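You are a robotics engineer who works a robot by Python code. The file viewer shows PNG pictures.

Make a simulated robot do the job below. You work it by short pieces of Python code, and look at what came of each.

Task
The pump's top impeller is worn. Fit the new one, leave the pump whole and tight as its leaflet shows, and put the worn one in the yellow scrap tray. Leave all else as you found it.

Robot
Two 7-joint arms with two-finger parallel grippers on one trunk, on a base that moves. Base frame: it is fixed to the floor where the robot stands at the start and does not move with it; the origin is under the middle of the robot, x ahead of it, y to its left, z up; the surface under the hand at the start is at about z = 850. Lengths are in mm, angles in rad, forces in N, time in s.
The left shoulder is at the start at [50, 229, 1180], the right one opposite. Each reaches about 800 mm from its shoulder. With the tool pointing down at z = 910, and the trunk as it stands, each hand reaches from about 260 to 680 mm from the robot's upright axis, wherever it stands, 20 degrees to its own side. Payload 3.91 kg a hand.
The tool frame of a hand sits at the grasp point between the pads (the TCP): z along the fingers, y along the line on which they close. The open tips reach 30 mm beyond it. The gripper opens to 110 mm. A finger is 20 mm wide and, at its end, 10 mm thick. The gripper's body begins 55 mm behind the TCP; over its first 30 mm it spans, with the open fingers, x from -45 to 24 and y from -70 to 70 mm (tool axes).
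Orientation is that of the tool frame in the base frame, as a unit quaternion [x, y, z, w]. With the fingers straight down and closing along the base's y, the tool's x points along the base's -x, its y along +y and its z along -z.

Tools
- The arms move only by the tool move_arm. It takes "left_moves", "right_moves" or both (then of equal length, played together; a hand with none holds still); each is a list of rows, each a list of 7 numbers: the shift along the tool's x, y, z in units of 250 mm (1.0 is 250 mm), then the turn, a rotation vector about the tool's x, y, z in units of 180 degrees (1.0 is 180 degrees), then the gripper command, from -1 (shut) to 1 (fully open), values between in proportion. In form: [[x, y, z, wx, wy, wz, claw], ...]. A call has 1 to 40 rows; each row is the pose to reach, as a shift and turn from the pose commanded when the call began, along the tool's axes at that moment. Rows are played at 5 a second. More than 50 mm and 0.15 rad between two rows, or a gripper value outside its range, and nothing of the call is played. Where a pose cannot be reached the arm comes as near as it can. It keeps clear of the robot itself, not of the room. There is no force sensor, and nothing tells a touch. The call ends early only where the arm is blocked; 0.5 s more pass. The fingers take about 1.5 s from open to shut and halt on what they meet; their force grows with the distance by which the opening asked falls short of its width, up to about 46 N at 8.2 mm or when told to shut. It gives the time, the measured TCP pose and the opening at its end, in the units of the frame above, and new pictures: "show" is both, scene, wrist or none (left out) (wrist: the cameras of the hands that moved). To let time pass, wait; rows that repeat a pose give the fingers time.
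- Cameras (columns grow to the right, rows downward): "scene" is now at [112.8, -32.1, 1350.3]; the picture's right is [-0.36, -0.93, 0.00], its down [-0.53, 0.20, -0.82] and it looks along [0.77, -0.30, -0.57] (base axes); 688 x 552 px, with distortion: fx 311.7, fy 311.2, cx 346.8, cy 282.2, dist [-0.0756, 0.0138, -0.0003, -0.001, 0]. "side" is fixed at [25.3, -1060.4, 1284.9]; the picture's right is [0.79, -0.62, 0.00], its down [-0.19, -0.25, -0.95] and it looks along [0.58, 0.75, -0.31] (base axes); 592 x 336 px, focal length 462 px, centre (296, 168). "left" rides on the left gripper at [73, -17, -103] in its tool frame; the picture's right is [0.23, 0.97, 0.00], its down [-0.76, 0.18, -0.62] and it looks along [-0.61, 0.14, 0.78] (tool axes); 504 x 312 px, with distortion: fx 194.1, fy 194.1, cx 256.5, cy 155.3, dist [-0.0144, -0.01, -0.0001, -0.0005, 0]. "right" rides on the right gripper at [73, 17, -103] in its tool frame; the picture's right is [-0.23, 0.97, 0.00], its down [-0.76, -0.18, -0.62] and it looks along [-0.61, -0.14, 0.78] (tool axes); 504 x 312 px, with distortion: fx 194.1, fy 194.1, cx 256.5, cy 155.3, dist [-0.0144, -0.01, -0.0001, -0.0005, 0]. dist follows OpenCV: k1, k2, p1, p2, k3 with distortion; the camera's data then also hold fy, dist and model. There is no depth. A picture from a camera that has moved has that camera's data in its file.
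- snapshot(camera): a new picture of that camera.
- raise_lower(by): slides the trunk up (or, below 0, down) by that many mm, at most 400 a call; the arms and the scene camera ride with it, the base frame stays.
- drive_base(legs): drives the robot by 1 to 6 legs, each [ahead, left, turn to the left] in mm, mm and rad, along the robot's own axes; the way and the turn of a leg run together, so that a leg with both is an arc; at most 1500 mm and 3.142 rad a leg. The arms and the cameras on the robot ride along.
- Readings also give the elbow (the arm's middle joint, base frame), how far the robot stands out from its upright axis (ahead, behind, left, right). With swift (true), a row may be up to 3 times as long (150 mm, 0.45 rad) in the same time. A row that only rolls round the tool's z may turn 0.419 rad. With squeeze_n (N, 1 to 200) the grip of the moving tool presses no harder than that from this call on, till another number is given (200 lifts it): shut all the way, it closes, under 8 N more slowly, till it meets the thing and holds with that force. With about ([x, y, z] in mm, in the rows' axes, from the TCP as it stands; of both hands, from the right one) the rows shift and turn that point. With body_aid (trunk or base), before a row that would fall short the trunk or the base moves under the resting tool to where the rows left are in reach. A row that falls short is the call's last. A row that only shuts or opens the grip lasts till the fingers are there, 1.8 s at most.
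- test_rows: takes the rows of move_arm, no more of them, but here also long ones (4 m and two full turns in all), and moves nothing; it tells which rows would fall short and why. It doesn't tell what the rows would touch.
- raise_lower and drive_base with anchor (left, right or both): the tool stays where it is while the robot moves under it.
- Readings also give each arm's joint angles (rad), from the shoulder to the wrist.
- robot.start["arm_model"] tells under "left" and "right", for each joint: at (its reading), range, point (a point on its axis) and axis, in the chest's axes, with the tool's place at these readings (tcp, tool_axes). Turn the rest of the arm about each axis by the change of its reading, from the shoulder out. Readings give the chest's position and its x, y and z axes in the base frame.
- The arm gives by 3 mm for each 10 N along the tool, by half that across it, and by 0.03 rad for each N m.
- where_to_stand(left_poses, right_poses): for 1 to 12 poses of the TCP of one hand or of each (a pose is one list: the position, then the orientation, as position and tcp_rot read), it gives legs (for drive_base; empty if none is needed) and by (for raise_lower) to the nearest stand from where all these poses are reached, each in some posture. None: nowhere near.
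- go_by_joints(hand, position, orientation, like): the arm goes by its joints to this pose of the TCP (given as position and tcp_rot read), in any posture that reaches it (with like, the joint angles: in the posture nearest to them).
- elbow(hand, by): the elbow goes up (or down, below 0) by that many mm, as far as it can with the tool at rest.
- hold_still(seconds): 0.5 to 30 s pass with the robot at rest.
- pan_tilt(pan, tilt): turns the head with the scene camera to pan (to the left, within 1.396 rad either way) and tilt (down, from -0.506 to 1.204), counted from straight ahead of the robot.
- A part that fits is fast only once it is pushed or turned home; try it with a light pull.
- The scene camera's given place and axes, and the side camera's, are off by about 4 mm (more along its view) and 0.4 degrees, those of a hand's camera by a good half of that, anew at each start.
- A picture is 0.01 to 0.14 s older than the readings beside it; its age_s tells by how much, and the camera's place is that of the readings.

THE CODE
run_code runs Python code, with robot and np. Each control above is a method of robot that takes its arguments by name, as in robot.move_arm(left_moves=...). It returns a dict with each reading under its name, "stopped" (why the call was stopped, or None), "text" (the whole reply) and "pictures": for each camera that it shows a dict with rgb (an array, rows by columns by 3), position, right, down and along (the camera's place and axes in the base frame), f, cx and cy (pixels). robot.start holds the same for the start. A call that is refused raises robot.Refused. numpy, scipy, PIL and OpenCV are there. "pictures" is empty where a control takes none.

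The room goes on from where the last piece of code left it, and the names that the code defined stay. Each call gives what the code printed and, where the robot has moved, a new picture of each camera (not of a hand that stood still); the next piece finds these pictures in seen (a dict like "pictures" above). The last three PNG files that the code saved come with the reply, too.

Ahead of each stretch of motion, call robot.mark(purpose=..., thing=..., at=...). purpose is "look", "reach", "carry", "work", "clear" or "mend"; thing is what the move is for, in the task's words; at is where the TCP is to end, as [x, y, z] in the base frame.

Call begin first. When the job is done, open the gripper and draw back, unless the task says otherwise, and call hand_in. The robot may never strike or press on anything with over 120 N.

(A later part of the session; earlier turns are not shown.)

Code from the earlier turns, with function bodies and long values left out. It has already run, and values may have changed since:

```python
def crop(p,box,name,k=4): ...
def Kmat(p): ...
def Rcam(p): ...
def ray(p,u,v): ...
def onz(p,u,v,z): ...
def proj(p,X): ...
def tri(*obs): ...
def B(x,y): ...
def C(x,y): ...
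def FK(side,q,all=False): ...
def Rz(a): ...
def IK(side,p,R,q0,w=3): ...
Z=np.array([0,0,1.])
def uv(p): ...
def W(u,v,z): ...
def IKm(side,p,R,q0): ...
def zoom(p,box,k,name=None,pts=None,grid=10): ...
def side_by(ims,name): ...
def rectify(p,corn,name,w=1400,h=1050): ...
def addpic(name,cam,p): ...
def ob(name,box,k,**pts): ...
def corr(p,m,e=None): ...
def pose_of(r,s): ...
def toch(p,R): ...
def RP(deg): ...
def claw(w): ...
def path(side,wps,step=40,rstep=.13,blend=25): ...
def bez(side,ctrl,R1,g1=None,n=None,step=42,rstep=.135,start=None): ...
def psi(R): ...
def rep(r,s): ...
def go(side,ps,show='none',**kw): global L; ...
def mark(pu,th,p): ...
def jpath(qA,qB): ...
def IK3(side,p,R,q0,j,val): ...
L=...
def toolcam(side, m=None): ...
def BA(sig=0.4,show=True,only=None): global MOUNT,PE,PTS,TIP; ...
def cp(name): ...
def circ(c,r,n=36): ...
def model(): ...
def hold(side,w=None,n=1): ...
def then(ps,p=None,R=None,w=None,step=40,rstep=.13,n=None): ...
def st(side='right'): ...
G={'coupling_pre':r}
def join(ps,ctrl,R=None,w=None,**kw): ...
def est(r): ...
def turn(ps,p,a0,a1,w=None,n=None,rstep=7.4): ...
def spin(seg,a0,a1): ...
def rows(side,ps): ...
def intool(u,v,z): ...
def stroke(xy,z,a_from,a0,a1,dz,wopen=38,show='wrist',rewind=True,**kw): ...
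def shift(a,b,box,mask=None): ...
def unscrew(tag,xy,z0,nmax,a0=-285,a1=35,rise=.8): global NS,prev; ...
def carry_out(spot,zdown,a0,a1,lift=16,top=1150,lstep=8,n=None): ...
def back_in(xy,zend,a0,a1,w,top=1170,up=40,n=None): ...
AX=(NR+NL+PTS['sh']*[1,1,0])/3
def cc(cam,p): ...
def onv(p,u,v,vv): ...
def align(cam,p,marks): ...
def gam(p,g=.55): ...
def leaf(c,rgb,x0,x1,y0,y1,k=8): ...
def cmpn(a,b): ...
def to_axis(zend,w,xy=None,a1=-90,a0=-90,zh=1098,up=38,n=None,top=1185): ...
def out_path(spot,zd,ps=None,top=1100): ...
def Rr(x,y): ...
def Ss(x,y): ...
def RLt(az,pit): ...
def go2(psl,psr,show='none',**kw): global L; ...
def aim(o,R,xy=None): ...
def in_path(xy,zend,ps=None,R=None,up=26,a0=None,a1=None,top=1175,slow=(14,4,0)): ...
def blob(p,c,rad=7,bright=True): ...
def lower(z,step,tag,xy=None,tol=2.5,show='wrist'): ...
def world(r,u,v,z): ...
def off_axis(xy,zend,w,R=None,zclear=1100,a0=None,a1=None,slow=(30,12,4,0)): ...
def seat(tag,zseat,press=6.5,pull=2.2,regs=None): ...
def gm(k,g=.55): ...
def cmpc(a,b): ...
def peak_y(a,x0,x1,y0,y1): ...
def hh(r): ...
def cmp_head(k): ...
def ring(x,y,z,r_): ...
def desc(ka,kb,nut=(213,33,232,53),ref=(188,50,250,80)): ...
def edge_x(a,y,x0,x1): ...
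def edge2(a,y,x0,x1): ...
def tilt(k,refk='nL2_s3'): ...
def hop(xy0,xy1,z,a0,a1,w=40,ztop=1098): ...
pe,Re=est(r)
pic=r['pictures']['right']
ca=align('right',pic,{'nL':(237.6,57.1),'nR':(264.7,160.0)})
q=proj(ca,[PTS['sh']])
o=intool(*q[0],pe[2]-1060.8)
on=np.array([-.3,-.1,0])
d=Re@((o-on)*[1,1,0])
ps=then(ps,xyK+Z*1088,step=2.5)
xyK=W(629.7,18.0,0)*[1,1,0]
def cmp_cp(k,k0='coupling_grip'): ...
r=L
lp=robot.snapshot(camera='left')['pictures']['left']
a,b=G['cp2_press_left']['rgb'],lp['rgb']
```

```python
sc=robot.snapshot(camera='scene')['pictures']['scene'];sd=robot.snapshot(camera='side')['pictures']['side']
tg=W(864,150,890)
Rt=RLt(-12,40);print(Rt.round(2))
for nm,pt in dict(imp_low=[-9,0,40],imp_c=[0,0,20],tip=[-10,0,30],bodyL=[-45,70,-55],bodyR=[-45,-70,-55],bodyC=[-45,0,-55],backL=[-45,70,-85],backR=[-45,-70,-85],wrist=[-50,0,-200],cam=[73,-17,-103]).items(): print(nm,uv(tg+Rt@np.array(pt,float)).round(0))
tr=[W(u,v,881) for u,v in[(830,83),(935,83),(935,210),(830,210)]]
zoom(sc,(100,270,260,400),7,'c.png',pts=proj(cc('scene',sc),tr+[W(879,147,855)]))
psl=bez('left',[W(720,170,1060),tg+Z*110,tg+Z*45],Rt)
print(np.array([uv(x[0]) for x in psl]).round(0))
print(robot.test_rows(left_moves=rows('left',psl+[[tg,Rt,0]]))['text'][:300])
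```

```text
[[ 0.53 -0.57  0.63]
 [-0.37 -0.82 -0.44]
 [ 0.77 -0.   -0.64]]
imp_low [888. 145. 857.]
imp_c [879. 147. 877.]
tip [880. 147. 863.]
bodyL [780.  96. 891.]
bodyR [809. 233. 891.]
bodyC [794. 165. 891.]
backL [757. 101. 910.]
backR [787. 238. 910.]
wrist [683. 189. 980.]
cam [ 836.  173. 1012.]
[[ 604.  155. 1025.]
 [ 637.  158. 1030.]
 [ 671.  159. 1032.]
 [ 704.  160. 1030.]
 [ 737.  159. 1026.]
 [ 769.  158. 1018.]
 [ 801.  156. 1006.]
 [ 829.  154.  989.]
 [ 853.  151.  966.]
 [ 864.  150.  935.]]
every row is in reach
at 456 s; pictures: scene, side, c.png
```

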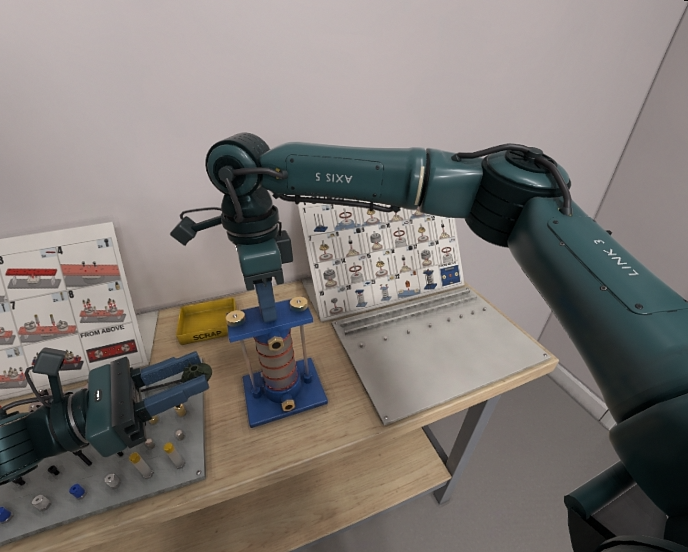

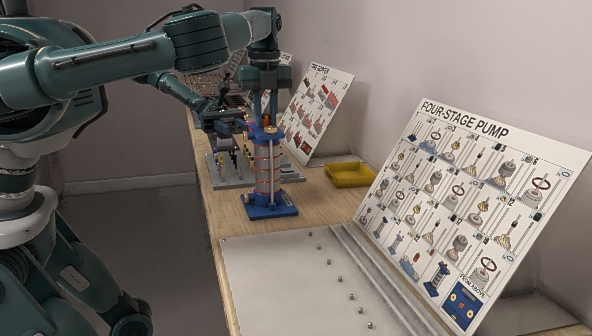

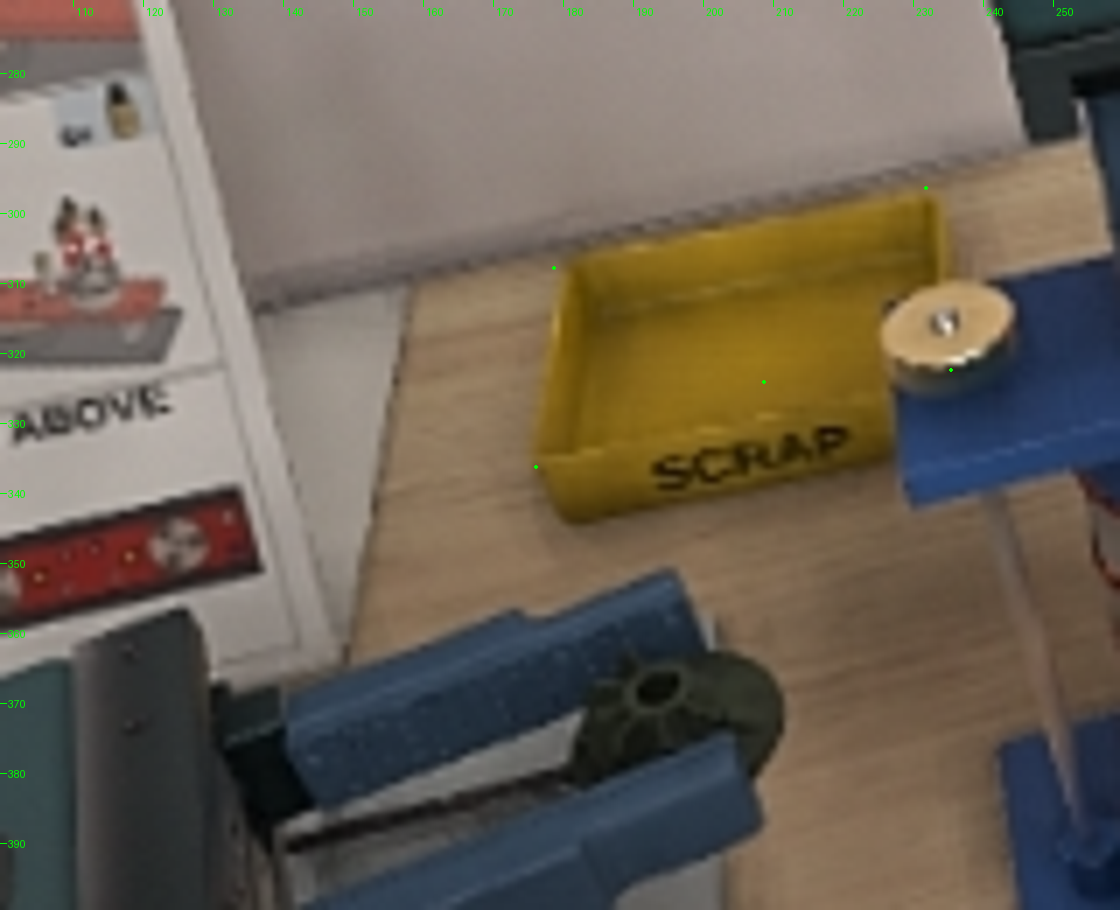

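```python
mark('clear','coupling',xyK+Z*1116)
ps=then(st(),xyK+Z*1076.6,w=42,n=1);ps=then(ps,n=2);ps=then(ps,xyK+Z*1116,step=20)
go('right',ps[1:])
pR=W(500,-190,1140)
psr=bez('right',[xyK+Z*1150,W(560,-100,1150),pR],None,70,n=len(psl))
t=robot.test_rows(left_moves=rows('left',psl),right_moves=rows('right',psr))['text'];print(t[:300]);assert 'every row' in t
mark('carry','worn impeller',tg+Z*45)
r=go2(psl,psr,show='both');G['tray_hover']=r
print(r['left_grip_width'])
lp=r['pictures']['left']
zoom(gam(lp,.8),(130,20,390,200),4,'c.png',pts=proj(cc('left',lp),tr+[W(879,147,855)]))
```

```text
right t 457.2 uvz [ 629.64   16.24 1116.  ] cmd [ 629.7   18.  1116. ] err [-0.06 -1.76  0.  ] rot err mrad [1.11 1.66 0.76] w 41.9 q [1.845, 0.309, -1.567, 1.375, -1.328, 1.705, -0.49] stopped None
every row is in reach
left t 460.0 uvz [864.35 149.96 933.9 ] cmd [864. 150. 935.] err [ 0.35 -0.04 -1.1 ] rot err mrad [-4.69  0.21 -0.72] w 38.5 q [1.599, 0.171, -2.168, 0.925, 1.117, -0.45, -2.03] stopped None
right t 460.0 uvz [ 498.6 -189.2 1138.2] cmd [ 500. -190. 1140.] err [-1.4  0.8 -1.8] rot err mrad [2.77 0.55 0.76] w 72.3 q [1.957, 1.082, -1.51, 2.053, -1.213, 1.834, -0.553] stopped None
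38.5
at 460 s; pictures: scene, right, left, side, c.png
```

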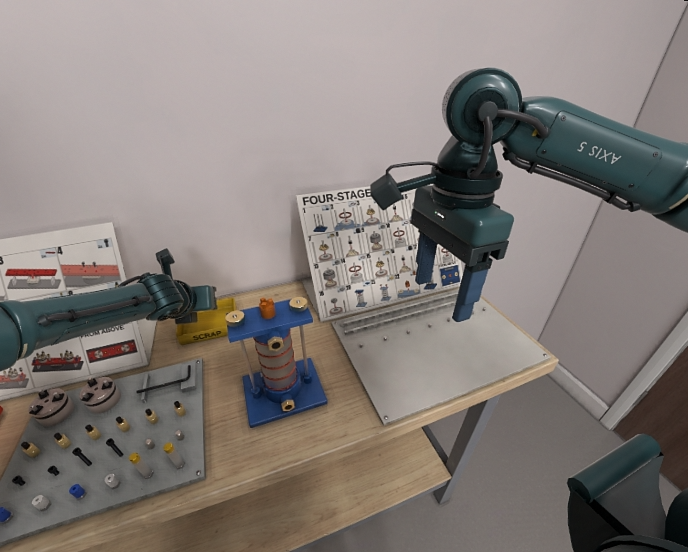

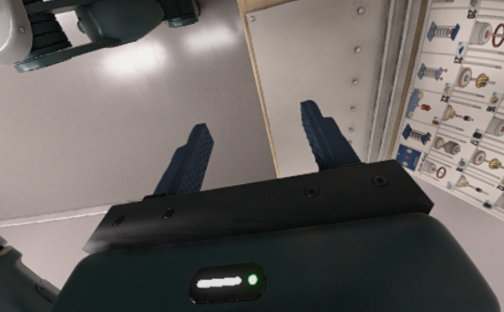

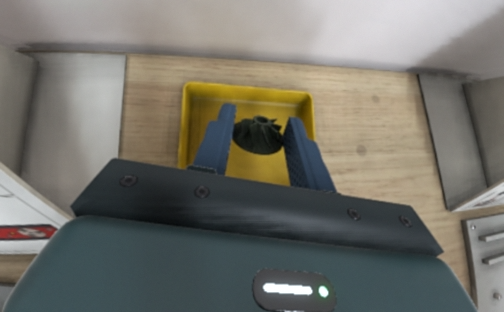

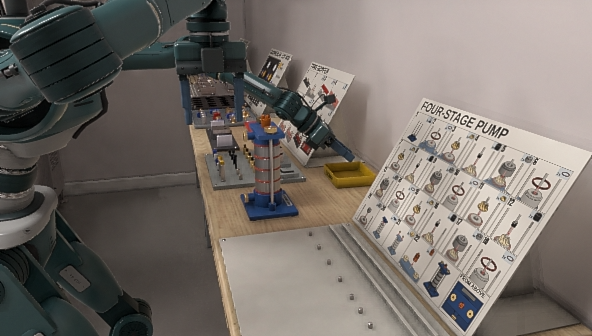

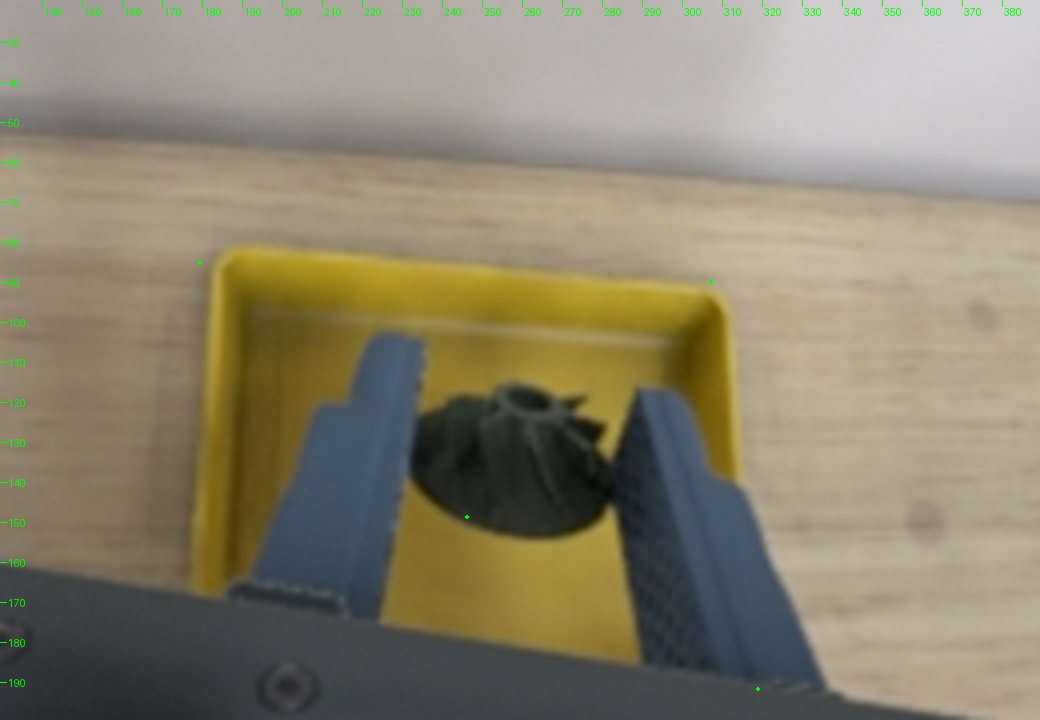

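```python
mark('carry','worn impeller',tg)
ps=then(st('left'),tg+Z*18,n=1);ps=then(ps,tg+Z*5,n=1);ps=then(ps,tg-Z*.5,n=1)
go('left',ps[1:])
mark('clear','worn impeller',tg)
r=go('left',hold('left',58),show='wrist');G['tray_rel']=r
zoom(gam(r['pictures']['left'],.8),(130,20,390,200),4,'c.png')
```

```text
left t 461.0 uvz [863.71 149.69 889.3 ] cmd [864.  150.  889.5] err [-0.29 -0.31 -0.2 ] rot err mrad [-4.69  0.21 -0.72] w 38.5 q [1.492, 0.133, -2.169, 0.819, 1.051, -0.393, -2.0] stopped None
left t 461.8 uvz [863.8  149.73 889.4 ] cmd [864.  150.  889.5] err [-0.2  -0.27 -0.1 ] rot err mrad [ 4.55 -2.57 -0.45] w 57.9 q [1.492, 0.131, -2.171, 0.82, 1.04, -0.398, -1.993] stopped None
at 462 s; pictures: scene, right, left, side, c.png
```

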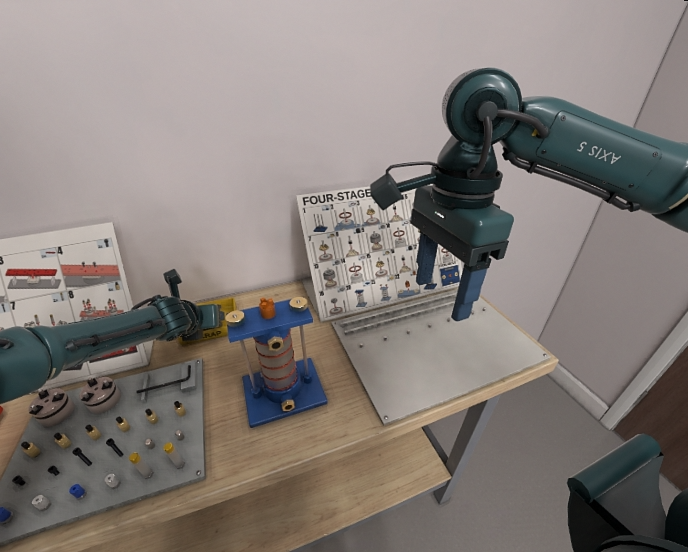

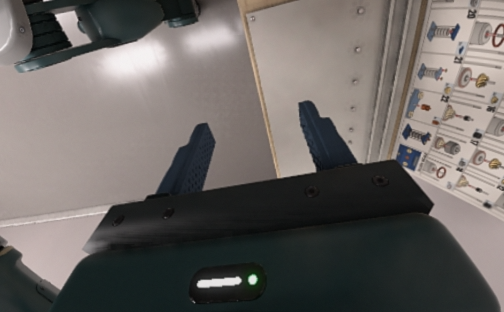

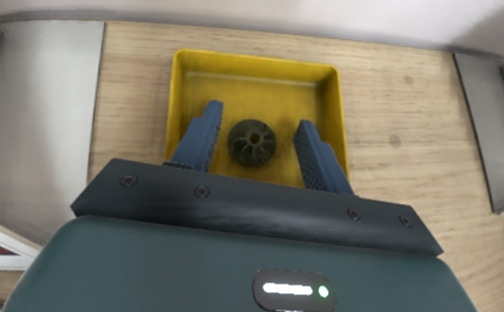

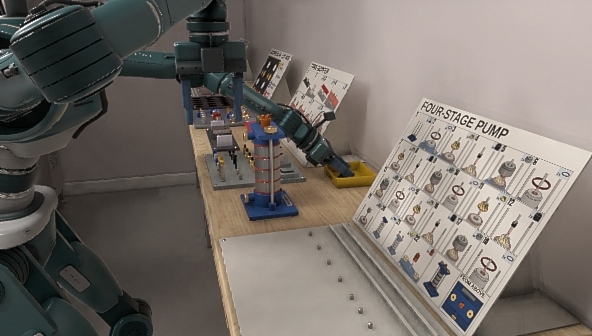

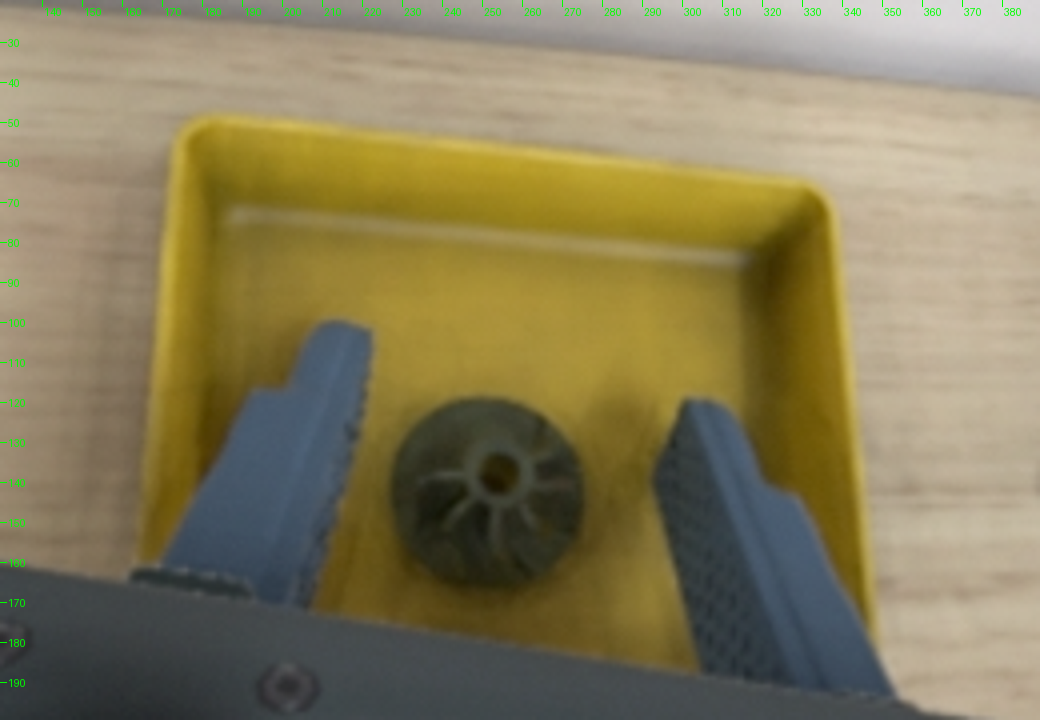

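```python
pL=W(620,235,1110)
ps=bez('left',[tg+Z*90+W(-10,0,0)*[1,1,0],W(740,180,1080),pL],None,70)
t=robot.test_rows(left_moves=rows('left',ps))['text'];print(t[:200]);assert 'every row' in t
mark('clear','worn impeller',pL)
r=go('left',ps,show='both');G['end']=r
sc=r['pictures']['scene'];sd=robot.snapshot(camera='side')['pictures']['side']
print(robot.start['pictures'].keys())
s0=robot.start['pictures']['side']
side_by([zoom(s0,(190,90,400,336),3),zoom(sd,(190,90,400,336),3)],'c.png')
side_by([zoom(G['coupling_pre']['pictures']['scene'],(160,270,340,440),4),zoom(sc,(160,270,340,440),4)],'d.png')
side_by([zoom(s0,(235,100,305,225),7),zoom(sd,(235,100,305,225),7)],'e.png')
```

```text
every row is in reach
left t 464.1 uvz [ 621.78  236.48 1110.6 ] cmd [ 620.  235. 1110.] err [1.78 1.48 0.6 ] rot err mrad [ 4.55 -2.57 -0.45] w 70.4 q [2.232, 0.906, -2.119, 2.248, 0.995, -0.976, -1.77] stopped None
dict_keys(['scene', 'right', 'left', 'side'])
at 464 s; pictures: scene, left, side, c.png, d.png, e.png
```

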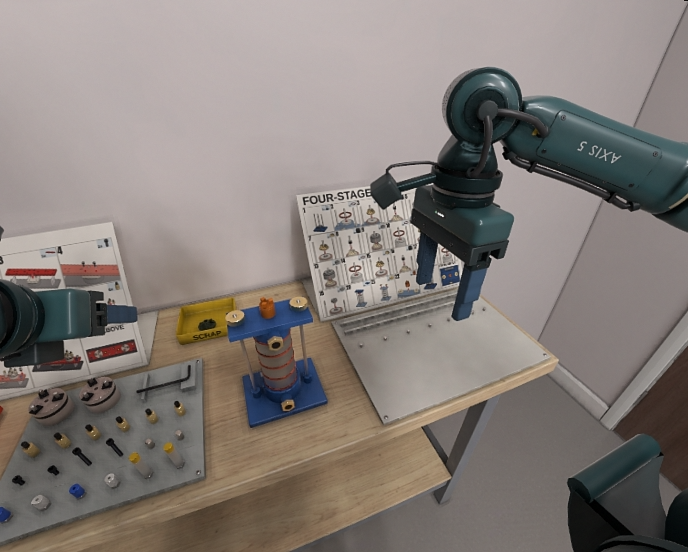

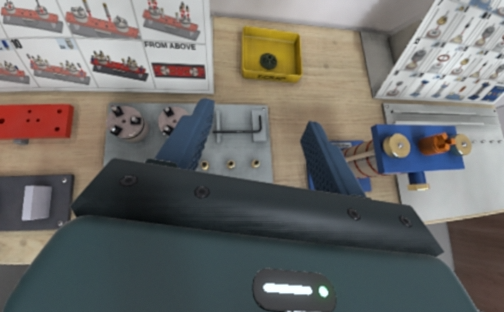

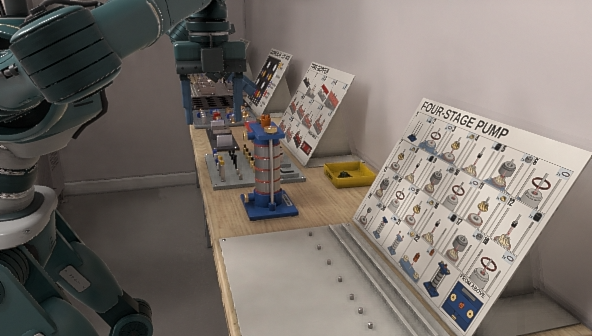

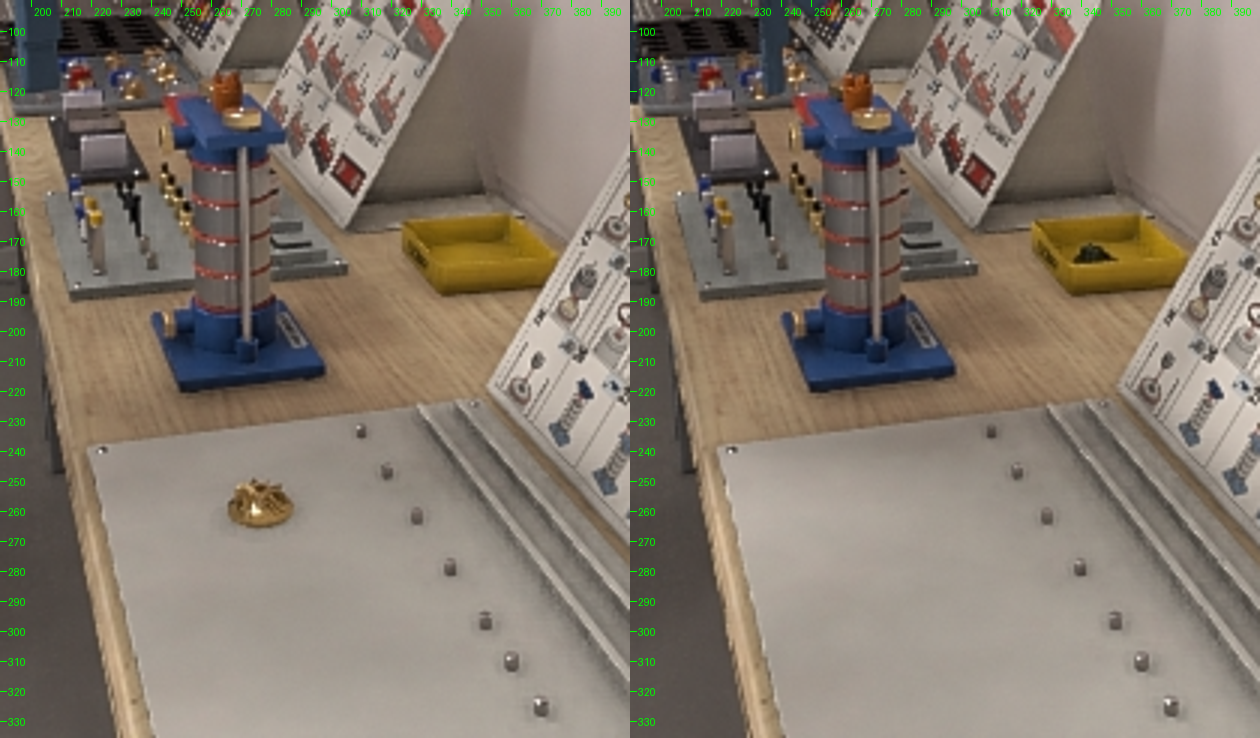

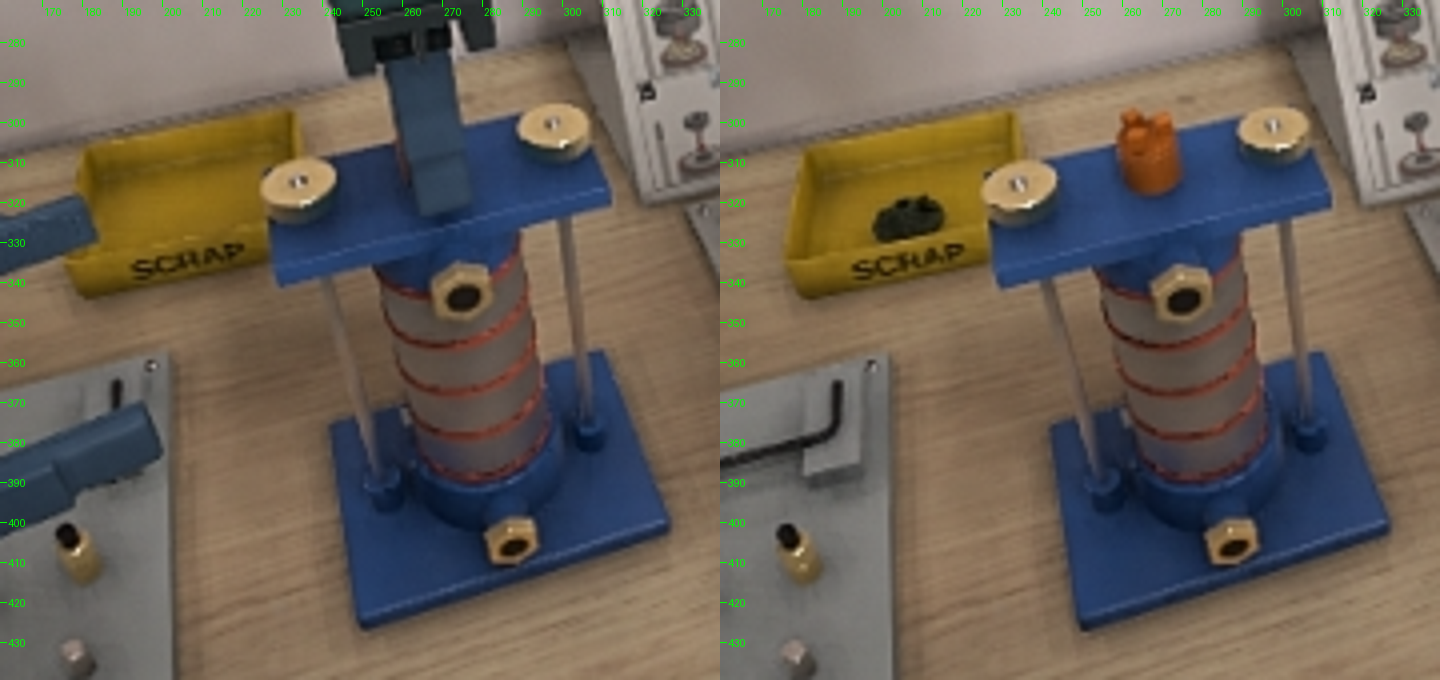

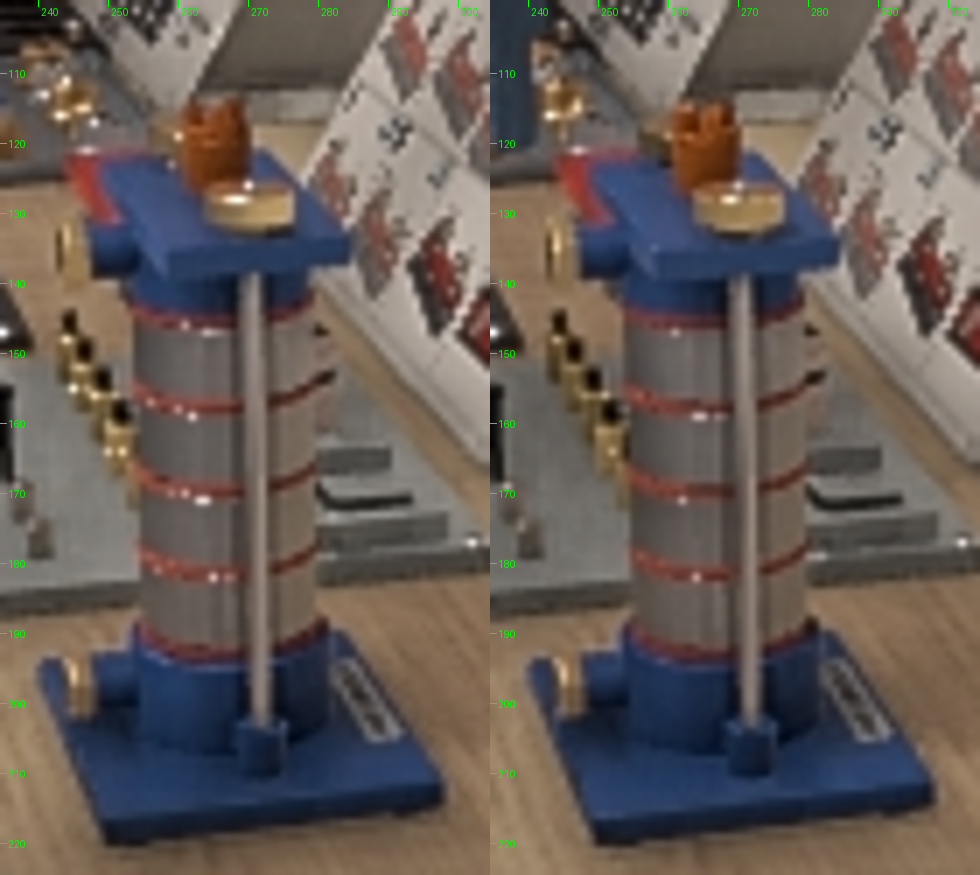

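Request:
hand_in()

```text
Handed in.
```

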